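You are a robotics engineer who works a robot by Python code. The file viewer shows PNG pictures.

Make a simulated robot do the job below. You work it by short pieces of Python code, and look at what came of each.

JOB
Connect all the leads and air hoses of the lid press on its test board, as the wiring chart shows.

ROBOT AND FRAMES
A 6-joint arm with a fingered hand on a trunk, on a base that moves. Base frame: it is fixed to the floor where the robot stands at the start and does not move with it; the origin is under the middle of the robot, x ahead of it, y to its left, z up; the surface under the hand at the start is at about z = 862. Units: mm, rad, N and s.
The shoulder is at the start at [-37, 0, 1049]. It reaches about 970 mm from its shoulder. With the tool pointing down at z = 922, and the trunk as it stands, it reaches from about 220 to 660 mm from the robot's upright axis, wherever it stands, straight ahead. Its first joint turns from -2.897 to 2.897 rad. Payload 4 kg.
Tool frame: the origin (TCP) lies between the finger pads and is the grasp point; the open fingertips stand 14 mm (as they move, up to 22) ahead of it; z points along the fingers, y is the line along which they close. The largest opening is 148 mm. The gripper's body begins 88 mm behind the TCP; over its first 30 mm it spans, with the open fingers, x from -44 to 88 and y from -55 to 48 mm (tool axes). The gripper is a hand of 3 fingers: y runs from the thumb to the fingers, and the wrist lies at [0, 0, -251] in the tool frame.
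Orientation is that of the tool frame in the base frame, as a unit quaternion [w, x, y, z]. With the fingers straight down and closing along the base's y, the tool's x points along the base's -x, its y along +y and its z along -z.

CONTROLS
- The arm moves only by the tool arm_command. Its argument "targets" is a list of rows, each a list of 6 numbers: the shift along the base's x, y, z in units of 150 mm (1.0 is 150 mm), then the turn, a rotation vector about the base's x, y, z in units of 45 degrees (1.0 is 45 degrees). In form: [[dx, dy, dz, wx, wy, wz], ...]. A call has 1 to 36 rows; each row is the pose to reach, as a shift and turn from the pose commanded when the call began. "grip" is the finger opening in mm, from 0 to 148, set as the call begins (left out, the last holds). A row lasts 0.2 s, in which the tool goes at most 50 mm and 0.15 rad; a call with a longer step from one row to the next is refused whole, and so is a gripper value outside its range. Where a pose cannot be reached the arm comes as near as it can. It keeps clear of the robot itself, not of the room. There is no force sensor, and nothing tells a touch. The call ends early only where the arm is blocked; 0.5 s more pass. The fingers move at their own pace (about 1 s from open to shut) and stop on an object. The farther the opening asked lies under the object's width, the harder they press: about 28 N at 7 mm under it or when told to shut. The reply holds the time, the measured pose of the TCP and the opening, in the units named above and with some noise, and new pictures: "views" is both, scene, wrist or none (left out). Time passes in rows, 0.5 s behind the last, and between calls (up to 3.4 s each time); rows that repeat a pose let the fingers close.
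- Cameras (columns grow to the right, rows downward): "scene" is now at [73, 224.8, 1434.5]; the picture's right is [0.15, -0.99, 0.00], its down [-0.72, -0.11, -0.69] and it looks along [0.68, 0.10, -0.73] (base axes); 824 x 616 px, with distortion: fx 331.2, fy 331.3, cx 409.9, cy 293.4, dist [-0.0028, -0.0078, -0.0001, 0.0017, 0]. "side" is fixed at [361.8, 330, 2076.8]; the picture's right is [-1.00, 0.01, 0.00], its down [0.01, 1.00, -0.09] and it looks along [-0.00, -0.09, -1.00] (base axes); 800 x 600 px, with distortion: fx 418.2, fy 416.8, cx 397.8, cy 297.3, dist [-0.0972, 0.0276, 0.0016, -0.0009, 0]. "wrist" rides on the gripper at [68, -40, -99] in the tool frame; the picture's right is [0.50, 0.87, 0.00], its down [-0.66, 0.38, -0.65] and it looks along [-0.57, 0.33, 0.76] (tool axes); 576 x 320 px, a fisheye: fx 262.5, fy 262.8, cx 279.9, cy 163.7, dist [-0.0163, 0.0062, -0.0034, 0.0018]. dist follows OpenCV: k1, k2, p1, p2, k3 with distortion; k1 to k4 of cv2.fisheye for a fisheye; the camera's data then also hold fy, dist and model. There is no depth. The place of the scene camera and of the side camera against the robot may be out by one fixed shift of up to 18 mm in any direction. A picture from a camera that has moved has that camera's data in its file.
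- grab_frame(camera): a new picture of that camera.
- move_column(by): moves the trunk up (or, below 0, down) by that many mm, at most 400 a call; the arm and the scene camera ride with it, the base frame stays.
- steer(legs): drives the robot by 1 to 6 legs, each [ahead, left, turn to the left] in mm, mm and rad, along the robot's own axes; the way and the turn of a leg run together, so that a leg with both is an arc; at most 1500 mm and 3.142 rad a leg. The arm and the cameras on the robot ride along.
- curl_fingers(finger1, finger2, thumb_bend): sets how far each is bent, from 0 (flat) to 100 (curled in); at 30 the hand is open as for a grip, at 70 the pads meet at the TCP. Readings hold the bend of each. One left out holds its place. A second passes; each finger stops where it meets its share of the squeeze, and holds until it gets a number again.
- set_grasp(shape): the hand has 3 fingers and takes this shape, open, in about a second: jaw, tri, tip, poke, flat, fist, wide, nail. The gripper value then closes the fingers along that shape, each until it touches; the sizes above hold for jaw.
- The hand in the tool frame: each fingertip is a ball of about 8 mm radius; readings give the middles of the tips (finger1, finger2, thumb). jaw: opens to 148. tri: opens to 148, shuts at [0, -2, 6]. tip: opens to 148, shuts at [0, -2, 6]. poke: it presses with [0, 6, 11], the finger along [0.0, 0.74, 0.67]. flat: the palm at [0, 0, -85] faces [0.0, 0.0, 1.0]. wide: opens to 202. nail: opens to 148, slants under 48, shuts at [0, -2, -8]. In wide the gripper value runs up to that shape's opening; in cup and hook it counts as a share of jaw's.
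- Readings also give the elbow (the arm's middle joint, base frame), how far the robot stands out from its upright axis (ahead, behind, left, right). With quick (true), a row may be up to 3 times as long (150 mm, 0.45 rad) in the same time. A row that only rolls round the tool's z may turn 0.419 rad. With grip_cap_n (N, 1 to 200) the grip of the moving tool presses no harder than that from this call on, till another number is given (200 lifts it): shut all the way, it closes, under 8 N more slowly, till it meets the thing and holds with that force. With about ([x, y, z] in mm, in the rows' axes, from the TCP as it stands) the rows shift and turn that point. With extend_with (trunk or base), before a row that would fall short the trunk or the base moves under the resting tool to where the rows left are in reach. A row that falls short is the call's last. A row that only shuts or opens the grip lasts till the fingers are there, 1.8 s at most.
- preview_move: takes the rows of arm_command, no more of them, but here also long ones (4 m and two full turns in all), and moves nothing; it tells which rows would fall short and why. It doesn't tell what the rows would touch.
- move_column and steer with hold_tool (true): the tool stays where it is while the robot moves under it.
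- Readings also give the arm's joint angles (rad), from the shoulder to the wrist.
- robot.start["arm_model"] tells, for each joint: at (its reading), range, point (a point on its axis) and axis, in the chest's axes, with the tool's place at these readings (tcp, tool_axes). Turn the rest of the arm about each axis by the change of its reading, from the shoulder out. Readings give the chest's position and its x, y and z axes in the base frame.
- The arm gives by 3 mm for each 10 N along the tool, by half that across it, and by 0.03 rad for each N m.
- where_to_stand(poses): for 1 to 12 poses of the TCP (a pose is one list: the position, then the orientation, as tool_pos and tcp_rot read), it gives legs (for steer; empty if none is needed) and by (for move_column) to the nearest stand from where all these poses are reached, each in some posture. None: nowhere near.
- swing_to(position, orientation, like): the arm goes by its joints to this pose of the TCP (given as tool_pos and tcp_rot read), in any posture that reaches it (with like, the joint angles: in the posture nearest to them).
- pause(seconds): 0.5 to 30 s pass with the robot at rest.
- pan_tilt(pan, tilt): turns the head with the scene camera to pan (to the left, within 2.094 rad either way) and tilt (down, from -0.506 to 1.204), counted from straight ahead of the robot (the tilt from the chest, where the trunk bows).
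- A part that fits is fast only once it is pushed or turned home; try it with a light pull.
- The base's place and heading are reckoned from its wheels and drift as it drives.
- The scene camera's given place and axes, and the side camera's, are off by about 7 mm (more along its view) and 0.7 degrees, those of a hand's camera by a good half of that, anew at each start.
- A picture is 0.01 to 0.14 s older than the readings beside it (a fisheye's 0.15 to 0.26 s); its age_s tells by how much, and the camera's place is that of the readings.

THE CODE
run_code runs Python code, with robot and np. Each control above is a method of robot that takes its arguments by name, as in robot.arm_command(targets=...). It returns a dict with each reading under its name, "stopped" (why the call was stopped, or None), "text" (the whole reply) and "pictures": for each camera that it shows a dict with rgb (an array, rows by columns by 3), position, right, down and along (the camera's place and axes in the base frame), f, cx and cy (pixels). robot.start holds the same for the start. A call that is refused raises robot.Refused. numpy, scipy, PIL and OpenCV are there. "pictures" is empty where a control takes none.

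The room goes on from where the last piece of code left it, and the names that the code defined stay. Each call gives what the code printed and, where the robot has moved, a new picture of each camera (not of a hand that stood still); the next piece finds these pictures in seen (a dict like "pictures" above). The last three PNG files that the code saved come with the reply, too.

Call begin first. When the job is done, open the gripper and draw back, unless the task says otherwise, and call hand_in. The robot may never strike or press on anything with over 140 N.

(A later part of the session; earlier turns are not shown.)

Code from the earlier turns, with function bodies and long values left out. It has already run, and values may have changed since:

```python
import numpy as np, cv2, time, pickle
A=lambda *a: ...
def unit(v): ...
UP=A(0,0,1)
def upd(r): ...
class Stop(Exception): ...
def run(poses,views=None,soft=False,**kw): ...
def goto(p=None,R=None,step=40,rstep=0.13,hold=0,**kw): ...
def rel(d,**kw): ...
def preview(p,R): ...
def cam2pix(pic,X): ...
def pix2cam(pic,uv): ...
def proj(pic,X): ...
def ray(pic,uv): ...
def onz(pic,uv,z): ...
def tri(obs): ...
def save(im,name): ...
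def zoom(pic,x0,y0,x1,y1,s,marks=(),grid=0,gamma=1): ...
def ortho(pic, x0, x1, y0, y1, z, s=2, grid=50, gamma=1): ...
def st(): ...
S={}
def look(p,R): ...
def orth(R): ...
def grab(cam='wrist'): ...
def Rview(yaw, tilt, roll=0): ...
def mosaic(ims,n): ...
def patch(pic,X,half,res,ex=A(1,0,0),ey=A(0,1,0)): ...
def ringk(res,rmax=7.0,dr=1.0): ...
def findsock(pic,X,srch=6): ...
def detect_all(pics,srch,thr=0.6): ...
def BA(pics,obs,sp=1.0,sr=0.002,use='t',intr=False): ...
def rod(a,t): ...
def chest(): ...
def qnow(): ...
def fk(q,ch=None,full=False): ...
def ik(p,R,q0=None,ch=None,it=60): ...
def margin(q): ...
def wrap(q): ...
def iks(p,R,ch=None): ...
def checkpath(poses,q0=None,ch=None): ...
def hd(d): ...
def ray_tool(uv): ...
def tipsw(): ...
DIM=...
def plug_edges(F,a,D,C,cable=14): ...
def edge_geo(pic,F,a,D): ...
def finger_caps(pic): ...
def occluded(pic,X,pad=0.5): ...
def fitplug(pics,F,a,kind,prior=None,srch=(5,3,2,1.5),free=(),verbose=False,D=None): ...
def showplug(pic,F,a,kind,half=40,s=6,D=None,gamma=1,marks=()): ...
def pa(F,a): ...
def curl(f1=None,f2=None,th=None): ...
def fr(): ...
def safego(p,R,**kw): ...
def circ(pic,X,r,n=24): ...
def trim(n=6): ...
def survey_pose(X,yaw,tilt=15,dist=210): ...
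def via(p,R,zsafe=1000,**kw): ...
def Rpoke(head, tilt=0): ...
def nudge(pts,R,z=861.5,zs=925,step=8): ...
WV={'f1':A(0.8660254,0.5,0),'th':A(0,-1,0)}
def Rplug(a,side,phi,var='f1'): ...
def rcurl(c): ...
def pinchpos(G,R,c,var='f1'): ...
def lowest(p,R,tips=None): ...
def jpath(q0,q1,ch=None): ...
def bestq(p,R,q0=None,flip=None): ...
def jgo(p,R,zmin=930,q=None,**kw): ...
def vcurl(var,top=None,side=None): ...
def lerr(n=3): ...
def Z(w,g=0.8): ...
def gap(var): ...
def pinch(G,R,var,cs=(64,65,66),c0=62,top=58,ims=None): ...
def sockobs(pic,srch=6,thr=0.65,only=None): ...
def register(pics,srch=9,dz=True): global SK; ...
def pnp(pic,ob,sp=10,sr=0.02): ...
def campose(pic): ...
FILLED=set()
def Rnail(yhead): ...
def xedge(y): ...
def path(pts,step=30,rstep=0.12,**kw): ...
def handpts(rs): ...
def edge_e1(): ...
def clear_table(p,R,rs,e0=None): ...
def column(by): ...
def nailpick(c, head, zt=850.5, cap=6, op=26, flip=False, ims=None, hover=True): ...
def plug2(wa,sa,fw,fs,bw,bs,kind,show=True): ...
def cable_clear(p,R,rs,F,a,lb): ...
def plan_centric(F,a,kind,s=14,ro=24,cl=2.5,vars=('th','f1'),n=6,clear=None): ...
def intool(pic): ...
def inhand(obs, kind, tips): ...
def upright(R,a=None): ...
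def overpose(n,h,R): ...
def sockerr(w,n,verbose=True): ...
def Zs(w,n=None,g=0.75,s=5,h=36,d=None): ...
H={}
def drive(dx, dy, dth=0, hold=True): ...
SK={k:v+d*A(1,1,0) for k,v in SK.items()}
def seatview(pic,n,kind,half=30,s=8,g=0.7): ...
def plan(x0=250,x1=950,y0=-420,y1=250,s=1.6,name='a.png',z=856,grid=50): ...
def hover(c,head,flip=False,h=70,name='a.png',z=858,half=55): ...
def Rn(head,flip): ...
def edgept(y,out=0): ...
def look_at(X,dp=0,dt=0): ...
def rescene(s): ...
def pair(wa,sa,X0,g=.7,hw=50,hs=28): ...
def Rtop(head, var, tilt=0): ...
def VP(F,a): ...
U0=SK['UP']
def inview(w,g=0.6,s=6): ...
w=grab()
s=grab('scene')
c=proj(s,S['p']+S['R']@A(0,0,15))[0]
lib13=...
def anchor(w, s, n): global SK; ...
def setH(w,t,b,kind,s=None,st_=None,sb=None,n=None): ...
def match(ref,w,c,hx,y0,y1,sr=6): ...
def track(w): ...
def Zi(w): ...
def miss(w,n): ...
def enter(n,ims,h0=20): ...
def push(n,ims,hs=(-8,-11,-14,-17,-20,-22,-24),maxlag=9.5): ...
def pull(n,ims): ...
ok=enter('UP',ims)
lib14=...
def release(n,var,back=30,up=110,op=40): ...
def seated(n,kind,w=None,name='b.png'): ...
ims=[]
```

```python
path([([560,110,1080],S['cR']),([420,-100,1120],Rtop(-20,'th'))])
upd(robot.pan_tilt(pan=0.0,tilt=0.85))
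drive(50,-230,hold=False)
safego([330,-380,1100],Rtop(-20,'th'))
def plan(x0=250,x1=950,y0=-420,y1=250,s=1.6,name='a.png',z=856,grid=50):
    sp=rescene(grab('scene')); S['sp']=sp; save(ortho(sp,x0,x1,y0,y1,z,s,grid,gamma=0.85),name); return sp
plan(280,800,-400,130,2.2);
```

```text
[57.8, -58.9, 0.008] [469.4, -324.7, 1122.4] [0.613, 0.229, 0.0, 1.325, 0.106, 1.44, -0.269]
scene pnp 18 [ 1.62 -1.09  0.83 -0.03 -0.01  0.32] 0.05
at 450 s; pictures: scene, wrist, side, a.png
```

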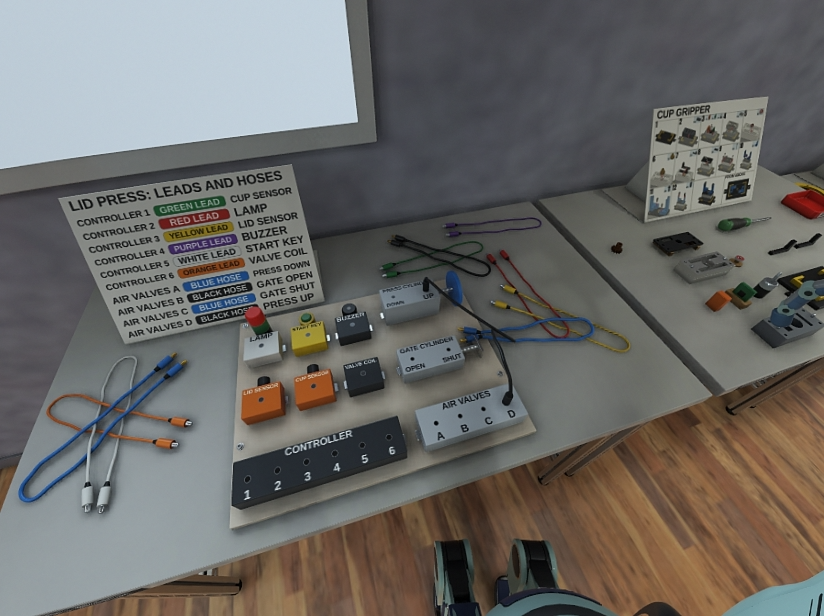

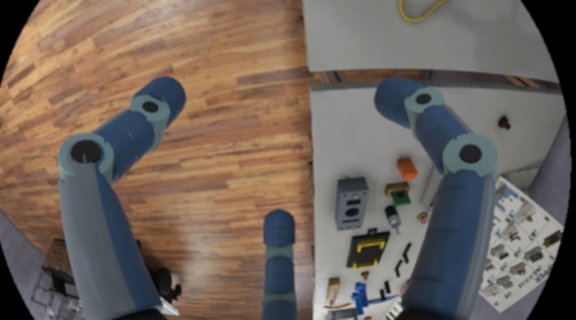

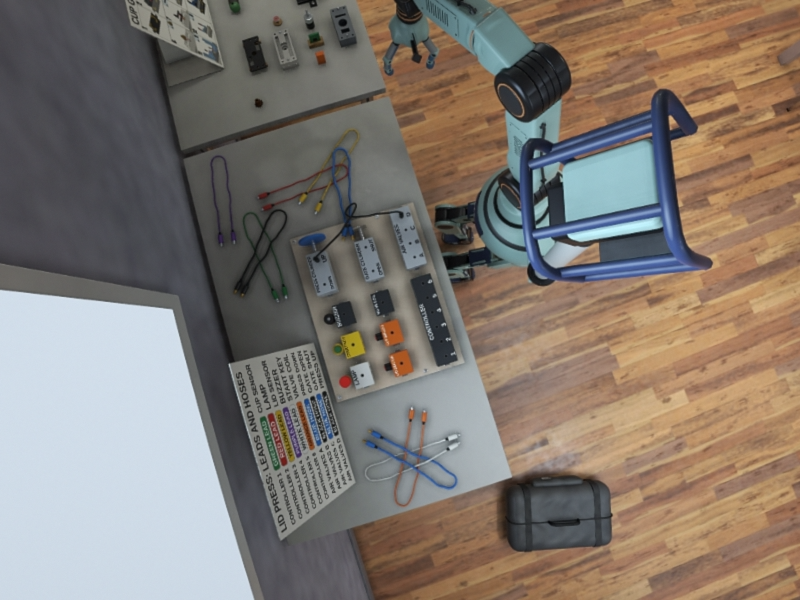

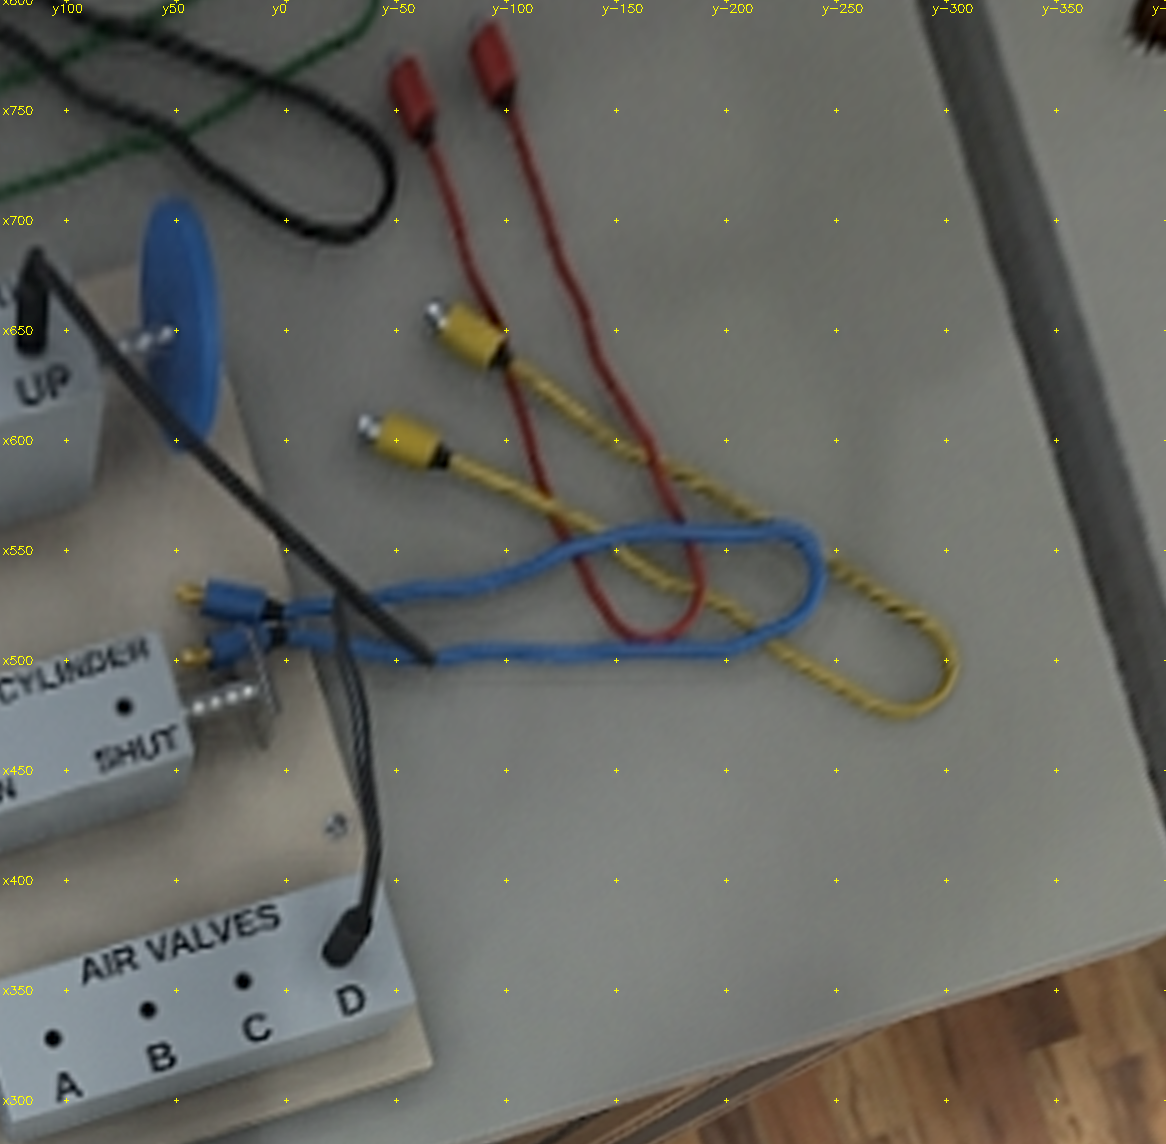

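```python
upd(robot.set_grasp(shape='nail'))
for f in (False,True): print(iks(A(503,-115,852),Rn(90,f))[0], iks(A(470,-220,852),Rn(175,f))[0])
R=Rn(90,True); safego([470,-190,1050],Rn(90,True)); safego([490,-170,960],R,hold=2); w=grab()
save(ortho(w,440,600,-260,20,860,4.5,20,gamma=0.8),'a.png')
```

```text
[0.13 0.39 1.87 0.04 0.7  2.99] [0.36 0.38 1.9  0.1  0.69 1.23]
[ 0.13  0.39  1.87  0.04  0.7  -0.15] [ 0.36  0.38  1.9   0.1   0.69 -1.91]
at 454 s; pictures: scene, wrist, side, a.png
```

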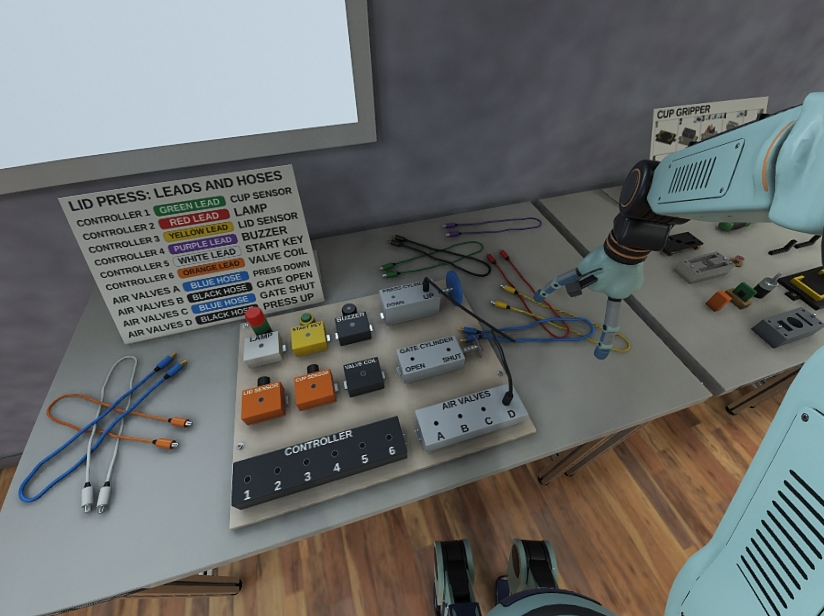

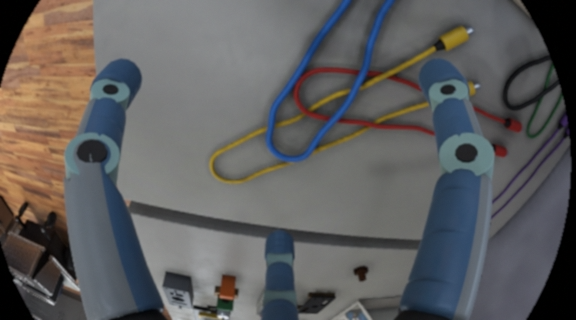

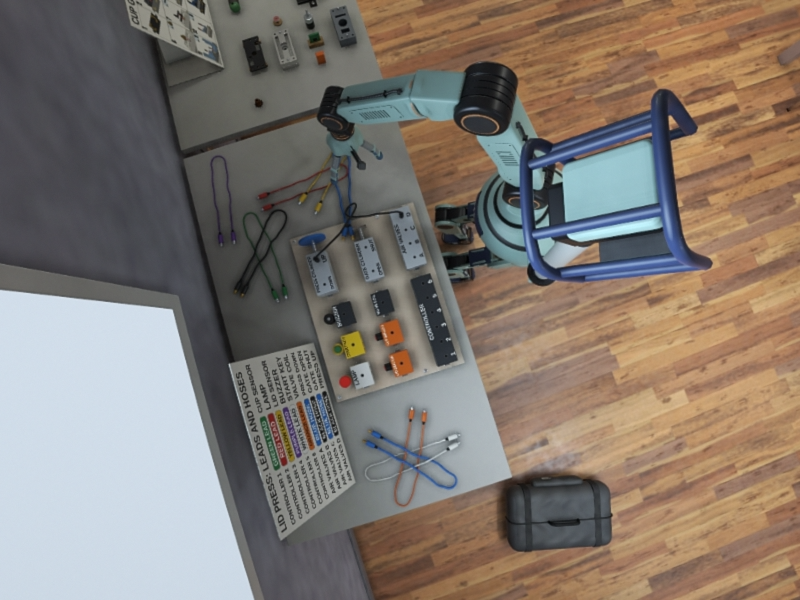

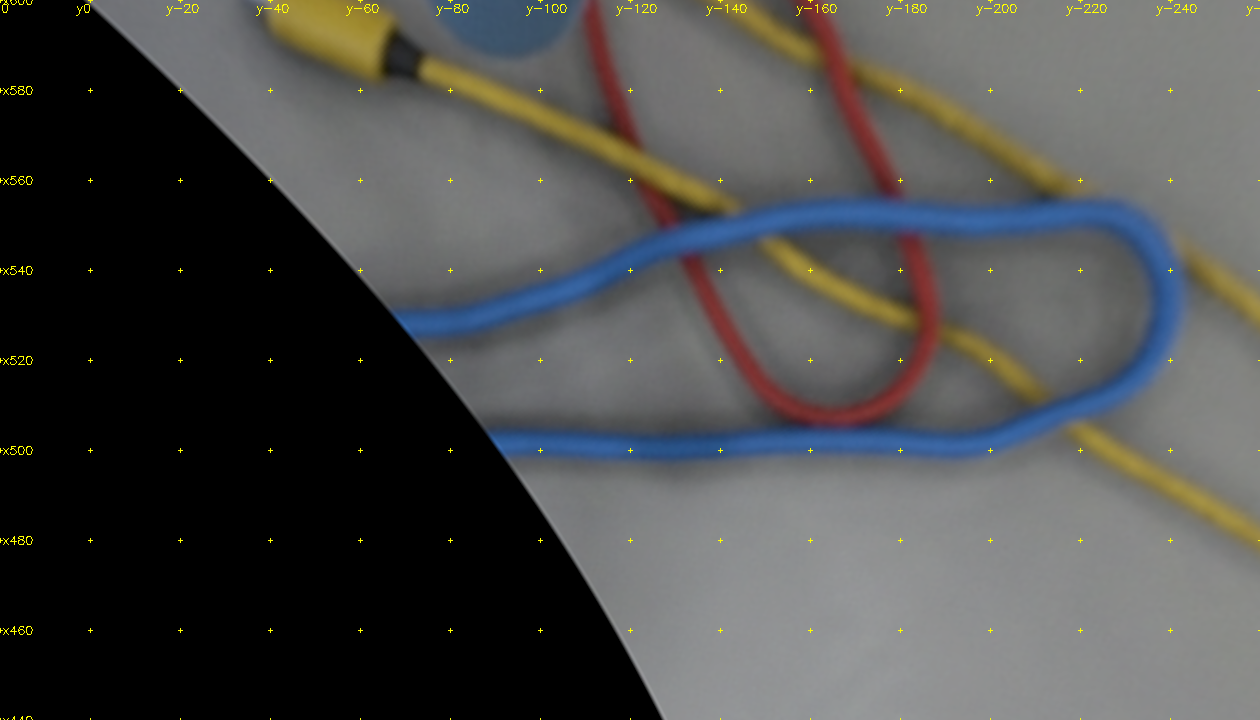

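```python
ims=[]
goto(grip=22,hold=4)
nailpick((501,-120),90,zt=848.5,flip=True,op=20,cap=6,ims=ims)
rel([0,0,20],step=8); ims.append(Z(grab())); fr()
save(mosaic(ims,3),'b.png')
```

```text
e [ 0.53 -0.67 -0.43] down [0.6 1.5 1.8]
r [18.52 17.72 17.5 ] z [-7.9 -7.5 -9.2] bend [70.0, 70.0, 58.0] world z [858.18 857.87 859.45]
width 3.2
r [ 9.48  8.29 11.2 ] z [-7.3 -7.6 -8.9] bend [73.0, 74.0, 62.0] world z [856.79 857.13 858.37]
r [10.3   7.46 11.3 ] z [-7.2 -8.  -6.3] bend [73.0, 74.0, 62.0] world z [874.89 875.73 873.97]
at 465 s; pictures: scene, wrist, side, b.png
```

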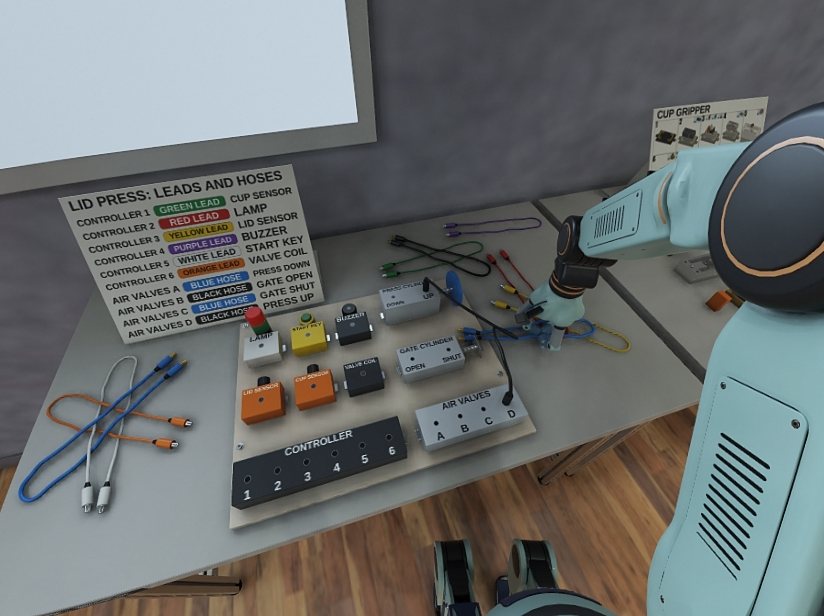

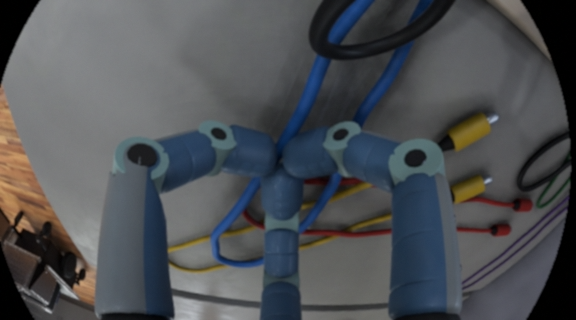

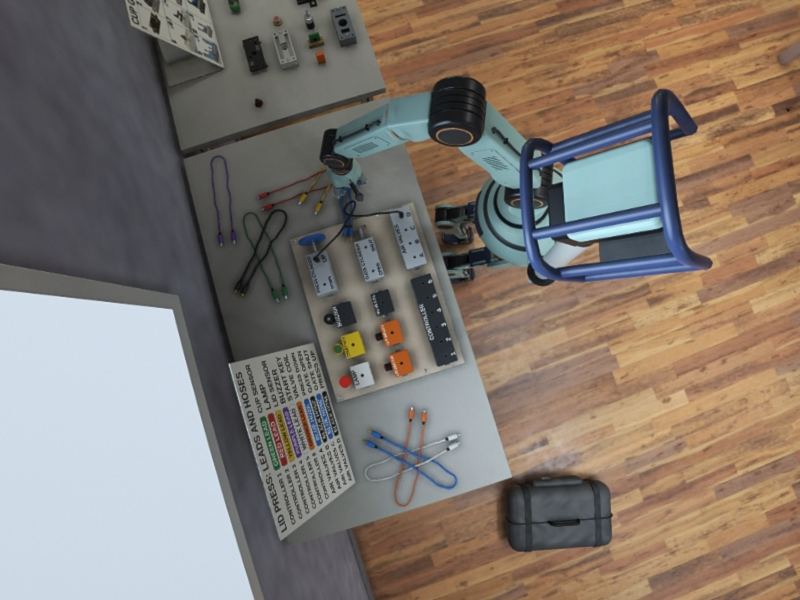

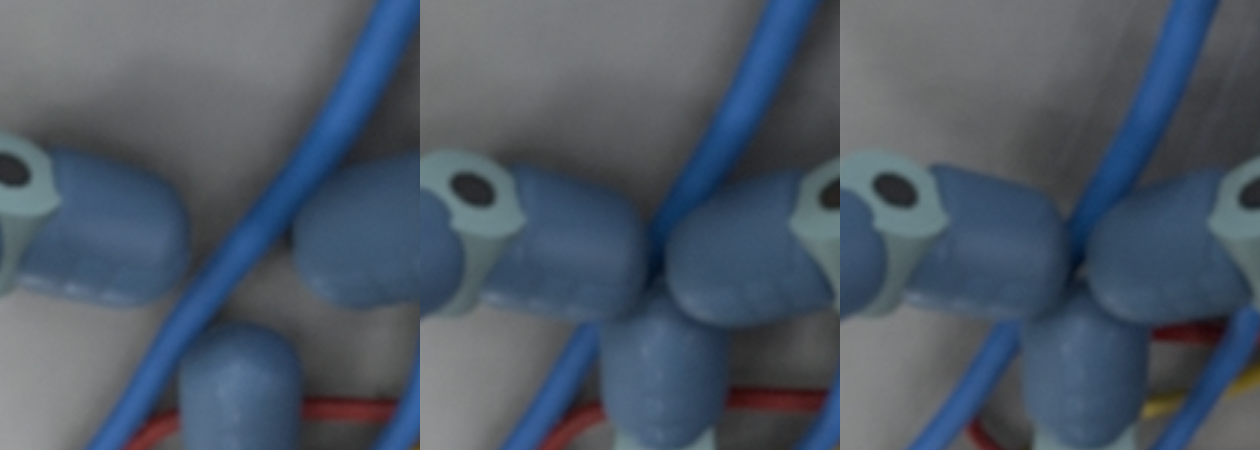

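```python
path([([500,-250,875],Rn(90,True))],step=15); fr(); w=grab(); i1=w['rgb']
s=grab('scene'); save(zoom(s,440,250,700,450,4),'a.png')
```

```text
r [10.3   7.46 11.3 ] z [-7.2 -8.  -6.3] bend [73.0, 74.0, 62.0] world z [880.12 880.93 879.15]
at 467 s; pictures: scene, wrist, side, a.png
```

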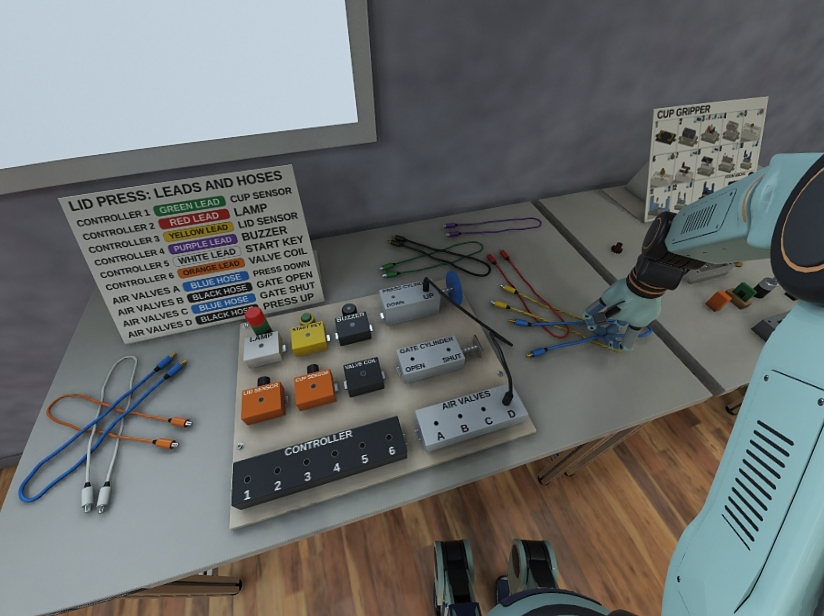

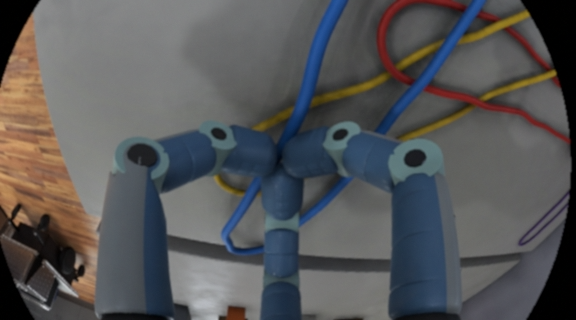

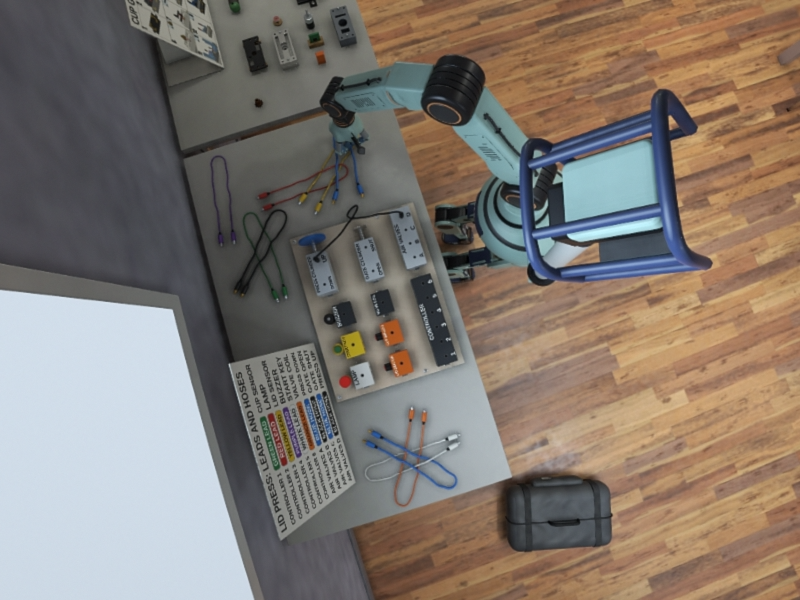

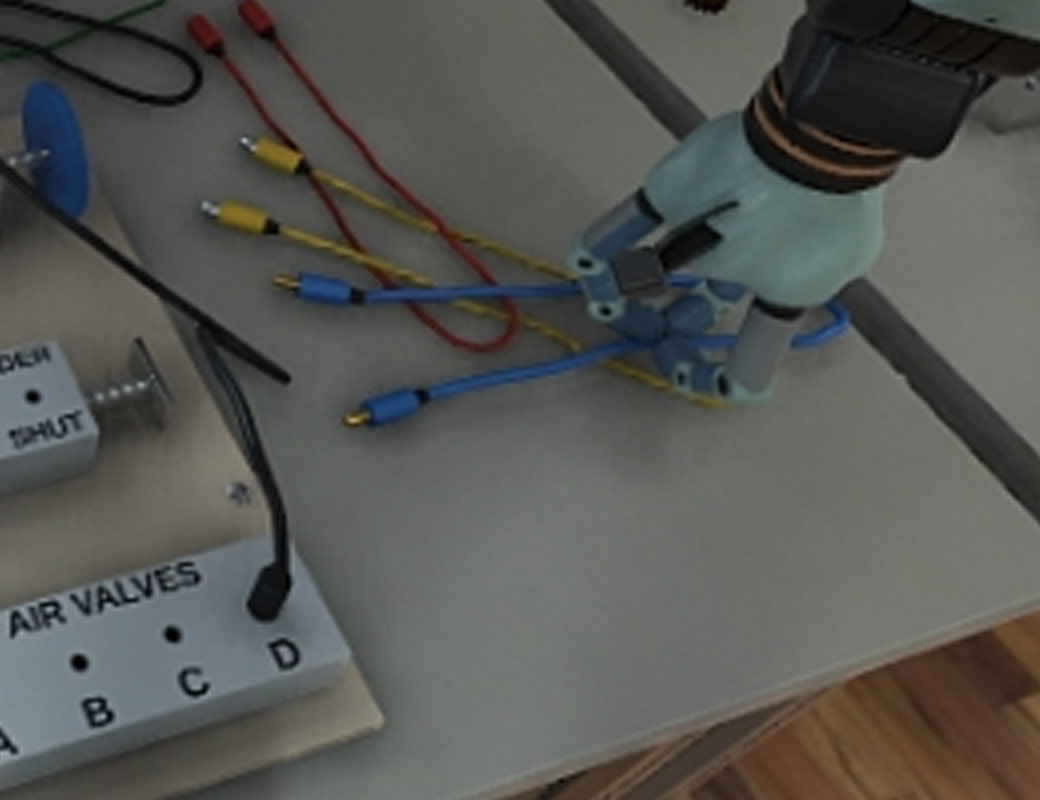

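```python
path([([470,-255,885],Rn(125,True)),([450,-235,885],Rn(160,True))],step=15,rstep=0.08); fr()
s=grab('scene'); save(zoom(s,440,250,720,470,4),'a.png')
```

```text
r [10.3   8.64 11.3 ] z [-7.2 -7.2 -6.3] bend [73.0, 74.0, 62.0] world z [894.04 894.12 893.24]
at 471 s; pictures: scene, wrist, side, a.png
```

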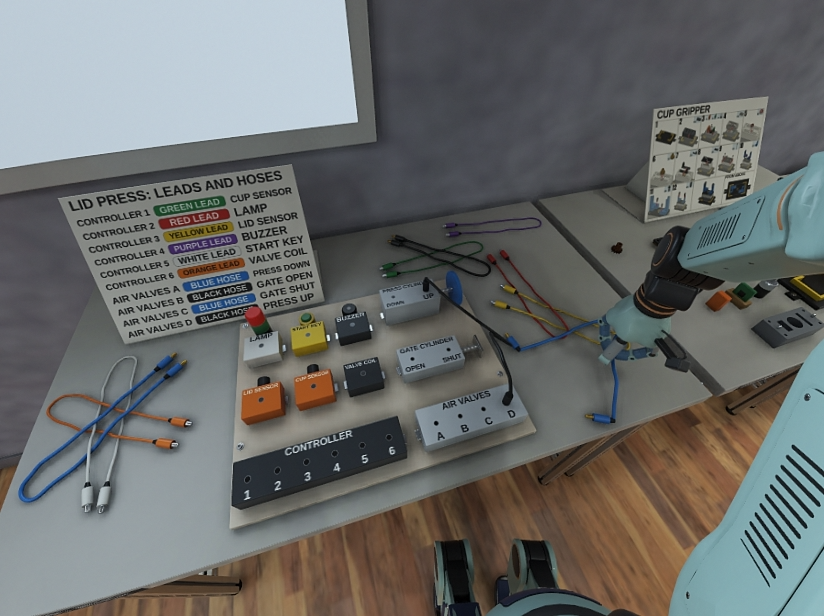

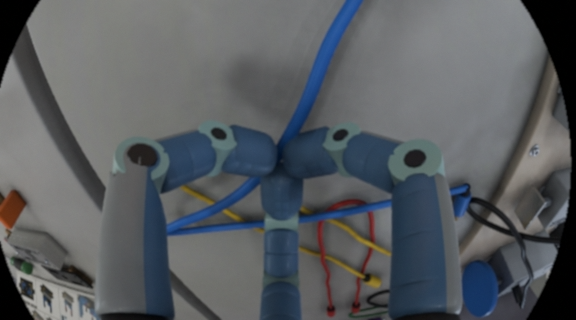

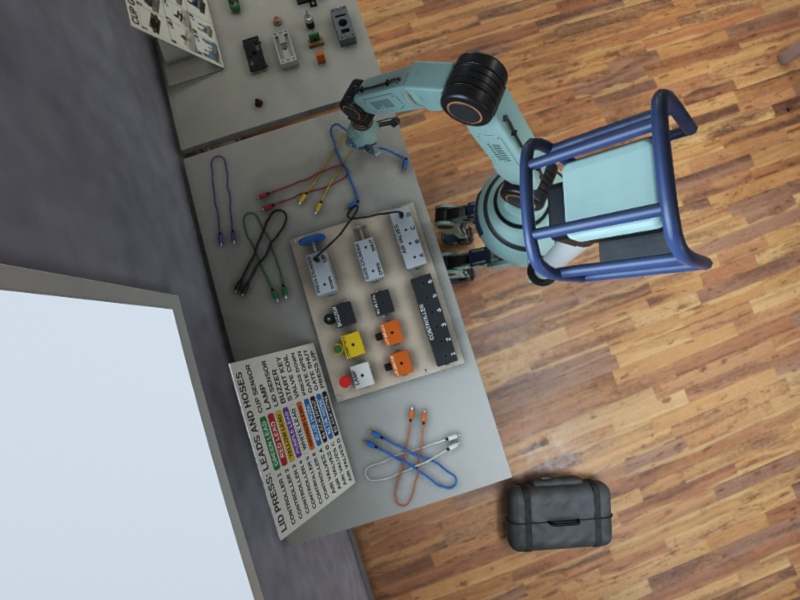

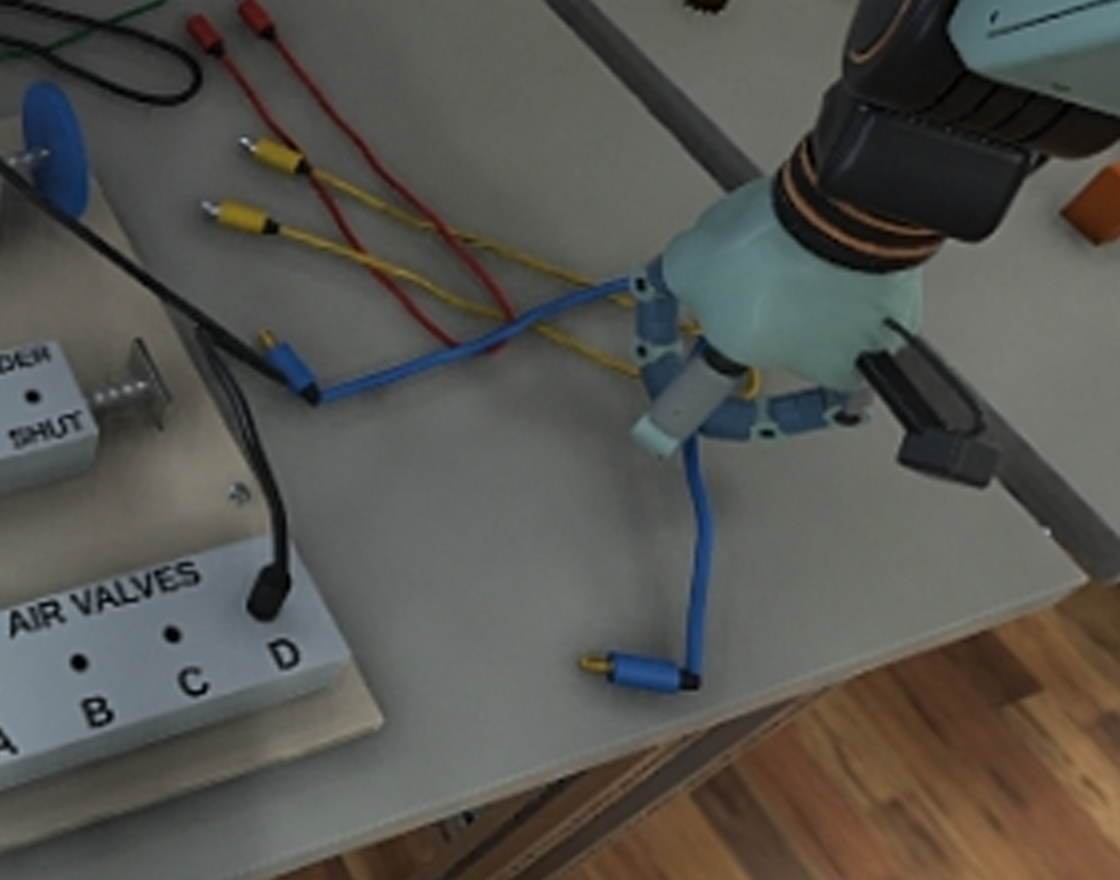

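```python
sp=rescene(grab('scene')); print(onz(sp,A(614,420.5),857),S['p'])
path([([410,-240,875],Rn(172,True)),([388,-243,858],Rn(176,True))],step=12,rstep=0.06); fr()
s=grab('scene'); save(zoom(s,440,250,720,500,4),'a.png')
```

```text
scene pnp 18 [ 1.54 -1.38  1.11 -0.18 -0.    0.31] 0.05
[ 333.21 -207.45  857.  ] [ 450.8 -234.3  886.9]
r [10.3   8.64 11.3 ] z [-7.2 -7.2 -6.3] bend [73.0, 74.0, 62.0] world z [864.8  864.82 863.88]
at 473 s; pictures: scene, wrist, side, a.png
```

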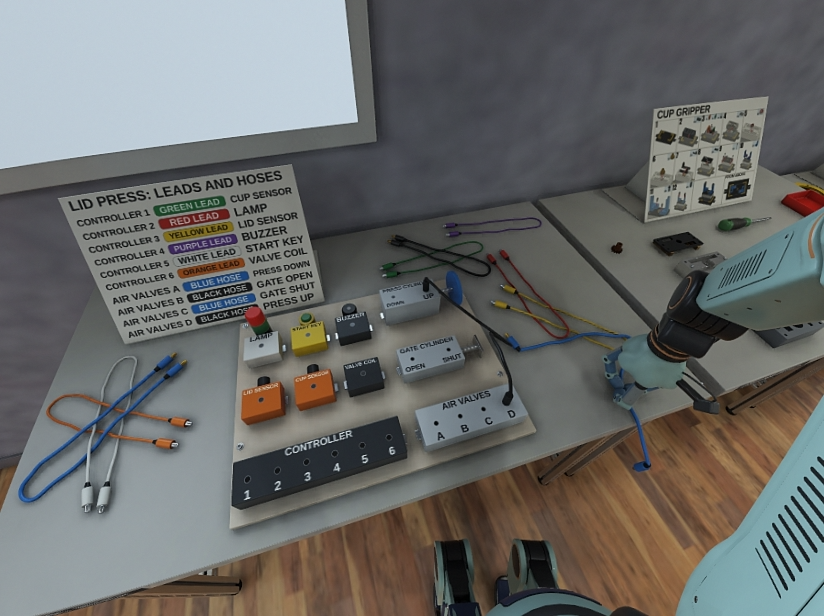

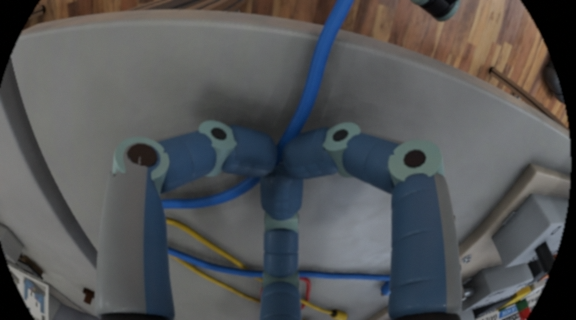

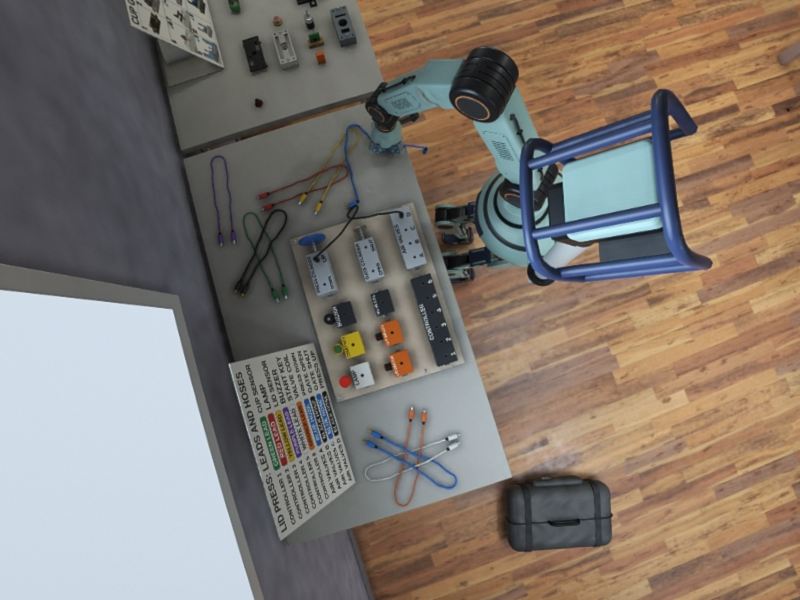

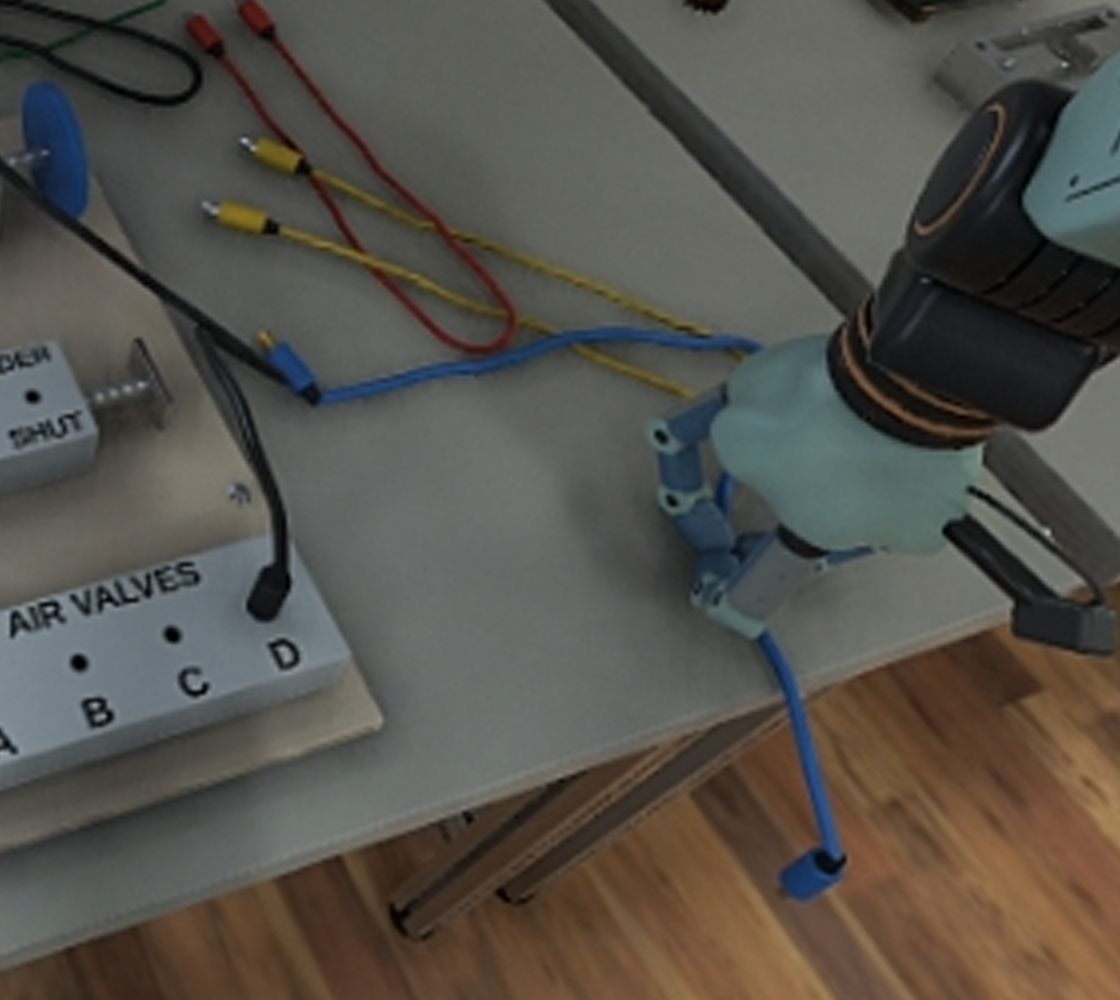

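View /workdir/runs/start0/lib.py

```text
     1	
     2	import numpy as np, cv2, time, pickle
     3	from PIL import Image
     4	from scipy.spatial.transform import Rotation as Rot
     5	from scipy.optimize import least_squares
     6	np.set_printoptions(precision=2,suppress=True,linewidth=160)
     7	A=lambda *a: np.array(a if len(a)>1 else a[0],float)
     8	def unit(v): v=np.array(v,float); return v/np.linalg.norm(v)
     9	def q2R(q): return Rot.from_quat([q[1],q[2],q[3],q[0]]).as_matrix()
    10	def R2q(R): x,y,z,w=Rot.from_matrix(R).as_quat(); return [float(w),float(x),float(y),float(z)]
    11	def rv2R(v): return Rot.from_rotvec(np.array(v,float)).as_matrix()
    12	def R2rv(R): return Rot.from_matrix(R).as_rotvec()
    13	def Rz(d): return rv2R([0,0,np.radians(d)])
    14	def Rx(d): return rv2R([np.radians(d),0,0])
    15	def Ry(d): return rv2R([0,np.radians(d),0])
    16	RDOWN=np.array([[-1,0,0],[0,1,0],[0,0,-1.]])
    17	UP=A(0,0,1)
    18	def upd(r):
    19	    S['r']=r; S['p']=A(r['tool_pos']); S['R']=q2R(r['tcp_rot'])
    20	    if r.get('stopped'): print('STOPPED:',r['stopped'])
    21	    return r
    22	def sync(): S['cp']=S['p'].copy(); S['cR']=S['R'].copy()
    23	def rows_for(poses,p0=None,R0=None):
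    24	    p0=S['cp'] if p0 is None else p0; R0=S['cR'] if R0 is None else R0
    25	    return [[float(x) for x in np.r_[(p-p0)/150.,R2rv(R@R0.T)/(np.pi/4)]] for p,R in poses]
    26	def interp(p0,R0,p1,R1,step=40,rstep=0.13):
    27	    rv=R2rv(R1@R0.T)
    28	    n=max(1,int(np.ceil(max(np.linalg.norm(p1-p0)/step,np.linalg.norm(rv)/rstep)-1e-9)))
    29	    return [(p0+(p1-p0)*i/n, rv2R(rv*i/n)@R0) for i in range(1,n+1)]
    30	class Stop(Exception): pass
    31	def run(poses,views=None,soft=False,**kw):
    32	    r=None
    33	    while poses:
    34	        k=1
    35	        while k<min(len(poses),36) and np.linalg.norm(R2rv(poses[k][1]@S['cR'].T))<2.6: k+=1
    36	        ch,poses=poses[:k],poses[k:]
    37	        a=dict(kw)
    38	        if views and not poses: a['views']=views
    39	        r=upd(robot.arm_command(targets=rows_for(ch),**a))
    40	        S['cp'],S['cR']=ch[-1][0].copy(),ch[-1][1].copy()
    41	        e=np.linalg.norm(S['p']-S['cp']); er=np.linalg.norm(R2rv(S['R']@S['cR'].T))
    42	        if r.get('stopped') or e>12 or er>0.15:
    43	            print('short: err %.1f mm %.3f rad'%(e,er)); print(r['text'][:900]); sync()
    44	            if not soft: raise Stop()
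    45	            return r
    46	    return r
    47	def goto(p=None,R=None,step=40,rstep=0.13,hold=0,**kw):
    48	    p=S['cp'] if p is None else A(p); R=S['cR'] if R is None else R
    49	    ps=interp(S['cp'],S['cR'],p,R,step,rstep)
    50	    return run(ps+[ps[-1]]*hold,**kw)
    51	def rel(d,**kw): return goto(S['cp']+A(d),**kw)
    52	def preview(p,R):
    53	    return robot.preview_move(targets=rows_for([(A(p),R)]))
    54	def grab(cam='wrist'):
    55	    r=robot.grab_frame(camera=cam)
    56	    if 'tool_pos' in r: upd(r)
    57	    pic=dict(r['pictures'][cam]); pic['tp']=S['p'].copy(); pic['tR']=S['R'].copy(); pic['cam']=cam
    58	    pic['tips']=S['r'].get('fingertips'); pic['q']=S['r'].get('joint angles'); pic['base']=S['r'].get('robot x, y, heading')
    59	    return pic
    60	def campose(pic):
    61	    if pic.get('cam')=='wrist' and 'HE' in S:
    62	        Rc,tc=S['HE']; return pic['tp']+pic['tR']@tc, pic['tR']@Rc
    63	    C=A(pic['position']); R=np.array([pic['right'],pic['down'],pic['along']],float).T
    64	    if 'fix' in pic: return pic['fix']
    65	    return C,R
    66	def cam2pix(pic,X):
    67	    X=np.atleast_2d(X); d=pic['dist']
    68	    if pic['model']=='fisheye':
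    69	        r=np.hypot(X[:,0],X[:,1]); th=np.arctan2(r,X[:,2])
    70	        td=th*(1+d[0]*th**2+d[1]*th**4+d[2]*th**6+d[3]*th**8); s=td/np.maximum(r,1e-9)
    71	        x,y=X[:,0]*s,X[:,1]*s
    72	    else:
    73	        a,b=X[:,0]/X[:,2],X[:,1]/X[:,2]; r2=a*a+b*b; k=1+d[0]*r2+d[1]*r2**2+d[4]*r2**3
    74	        x=a*k+2*d[2]*a*b+d[3]*(r2+2*a*a); y=b*k+d[2]*(r2+2*b*b)+2*d[3]*a*b
    75	    return np.c_[pic['f']*x+pic['cx'],pic['fy']*y+pic['cy']]
    76	def pix2cam(pic,uv):
    77	    uv=np.atleast_2d(np.array(uv,float)); d=pic['dist']
    78	    x=(uv[:,0]-pic['cx'])/pic['f']; y=(uv[:,1]-pic['cy'])/pic['fy']
    79	    if pic['model']=='fisheye':
    80	        td=np.hypot(x,y); th=td.copy()
    81	        for _ in range(20): th=td/(1+d[0]*th**2+d[1]*th**4+d[2]*th**6+d[3]*th**8)
    82	        s=np.sin(th)/np.maximum(td,1e-9); return np.c_[x*s,y*s,np.cos(th)]
    83	    a,b=x.copy(),y.copy()
    84	    for _ in range(30):
    85	        r2=a*a+b*b; k=1+d[0]*r2+d[1]*r2**2+d[4]*r2**3
    86	        a,b=(x-2*d[2]*a*b-d[3]*(r2+2*a*a))/k,(y-d[2]*(r2+2*b*b)-2*d[3]*a*b)/k
    87	    v=np.c_[a,b,np.ones_like(a)]; return v/np.linalg.norm(v,axis=1,keepdims=True)
    88	def proj(pic,X):
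    89	    C,R=campose(pic); return cam2pix(pic,(np.atleast_2d(X)-C)@R)
    90	def ray(pic,uv):
    91	    C,R=campose(pic); return C,pix2cam(pic,uv)@R.T
    92	def onz(pic,uv,z):
    93	    C,d=ray(pic,uv); X=C+d*((z-C[2])/d[:,2])[:,None]; return X[0] if np.ndim(uv)==1 else X
    94	def tri(obs):
    95	    M=np.zeros((3,3)); b=np.zeros(3); L=[]
    96	    for pic,uv in obs:
    97	        C,d=ray(pic,uv); d=d[0]; Pm=np.eye(3)-np.outer(d,d); M+=Pm; b+=Pm@C; L.append((Pm,C))
    98	    X=np.linalg.solve(M,b); return X,A([np.linalg.norm(Pm@(X-C)) for Pm,C in L])
    99	def save(im,name): Image.fromarray(np.ascontiguousarray(im)).save(name)
   100	def zoom(pic,x0,y0,x1,y1,s,marks=(),grid=0,gamma=1):
   101	    im=pic['rgb'] if isinstance(pic,dict) else pic
   102	    M=np.array([[s,0,-x0*s],[0,s,-y0*s]],float)
   103	    c=cv2.warpAffine(np.ascontiguousarray(im),M,(int((x1-x0)*s),int((y1-y0)*s)),flags=cv2.INTER_CUBIC)
   104	    if gamma!=1: c=(255*(c/255.)**gamma).astype(np.uint8)
   105	    if grid:
   106	        for x in range(int(np.ceil(x0/grid)*grid),int(x1),grid):
   107	            X=int((x-x0)*s); cv2.line(c,(X,0),(X,8),(255,255,0),1); cv2.putText(c,str(x),(X+2,20),0,0.4,(255,255,0),1)
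   108	        for y in range(int(np.ceil(y0/grid)*grid),int(y1),grid):
   109	            Y=int((y-y0)*s); cv2.line(c,(0,Y),(8,Y),(255,255,0),1); cv2.putText(c,str(y),(10,Y+4),0,0.4,(255,255,0),1)
   110	    for m in marks:
   111	        cv2.drawMarker(c,(int(round((m[0]-x0)*s)),int(round((m[1]-y0)*s))),(255,0,255),cv2.MARKER_CROSS,9,1)
   112	    return c
   113	def ortho(pic,x0,x1,y0,y1,z,s=2,grid=50,gamma=1):
   114	    # plan view: picture up = +x, picture left = +y
   115	    H,W=int((x1-x0)*s),int((y1-y0)*s)
   116	    v,u=np.mgrid[0:H,0:W]; X=np.c_[x1-v.ravel()/s,y1-u.ravel()/s,np.full(H*W,z)]
   117	    uv=proj(pic,X).reshape(H,W,2).astype(np.float32)
   118	    c=cv2.remap(np.ascontiguousarray(pic['rgb']),uv[...,0],uv[...,1],cv2.INTER_CUBIC)
   119	    if gamma!=1: c=(255*(c/255.)**gamma).astype(np.uint8)
   120	    if grid:
   121	        for x in range(int(np.ceil(x0/grid)*grid),int(x1)+1,grid):
   122	            Y=int((x1-x)*s); cv2.putText(c,'x%d'%x,(2,Y+4),0,0.4,(255,255,0),1)
   123	            for y in range(int(np.ceil(y0/grid)*grid),int(y1)+1,grid):
   124	                cv2.drawMarker(c,(int((y1-y)*s),Y),(255,255,0),cv2.MARKER_CROSS,5,1)
   125	        for y in range(int(np.ceil(y0/grid)*grid),int(y1)+1,grid):
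   126	            cv2.putText(c,'y%d'%y,(int((y1-y)*s)-14,12),0,0.4,(255,255,0),1)
   127	    return c
   128	def st():
   129	    r=S['r']; print('p',S['p'],'err',S['p']-S['cp'],'rerr',np.degrees(R2rv(S['R']@S['cR'].T)),'q',r.get('joint angles'),'tips',r.get('fingertips'),'t',r.get('clock'))
   130	
```

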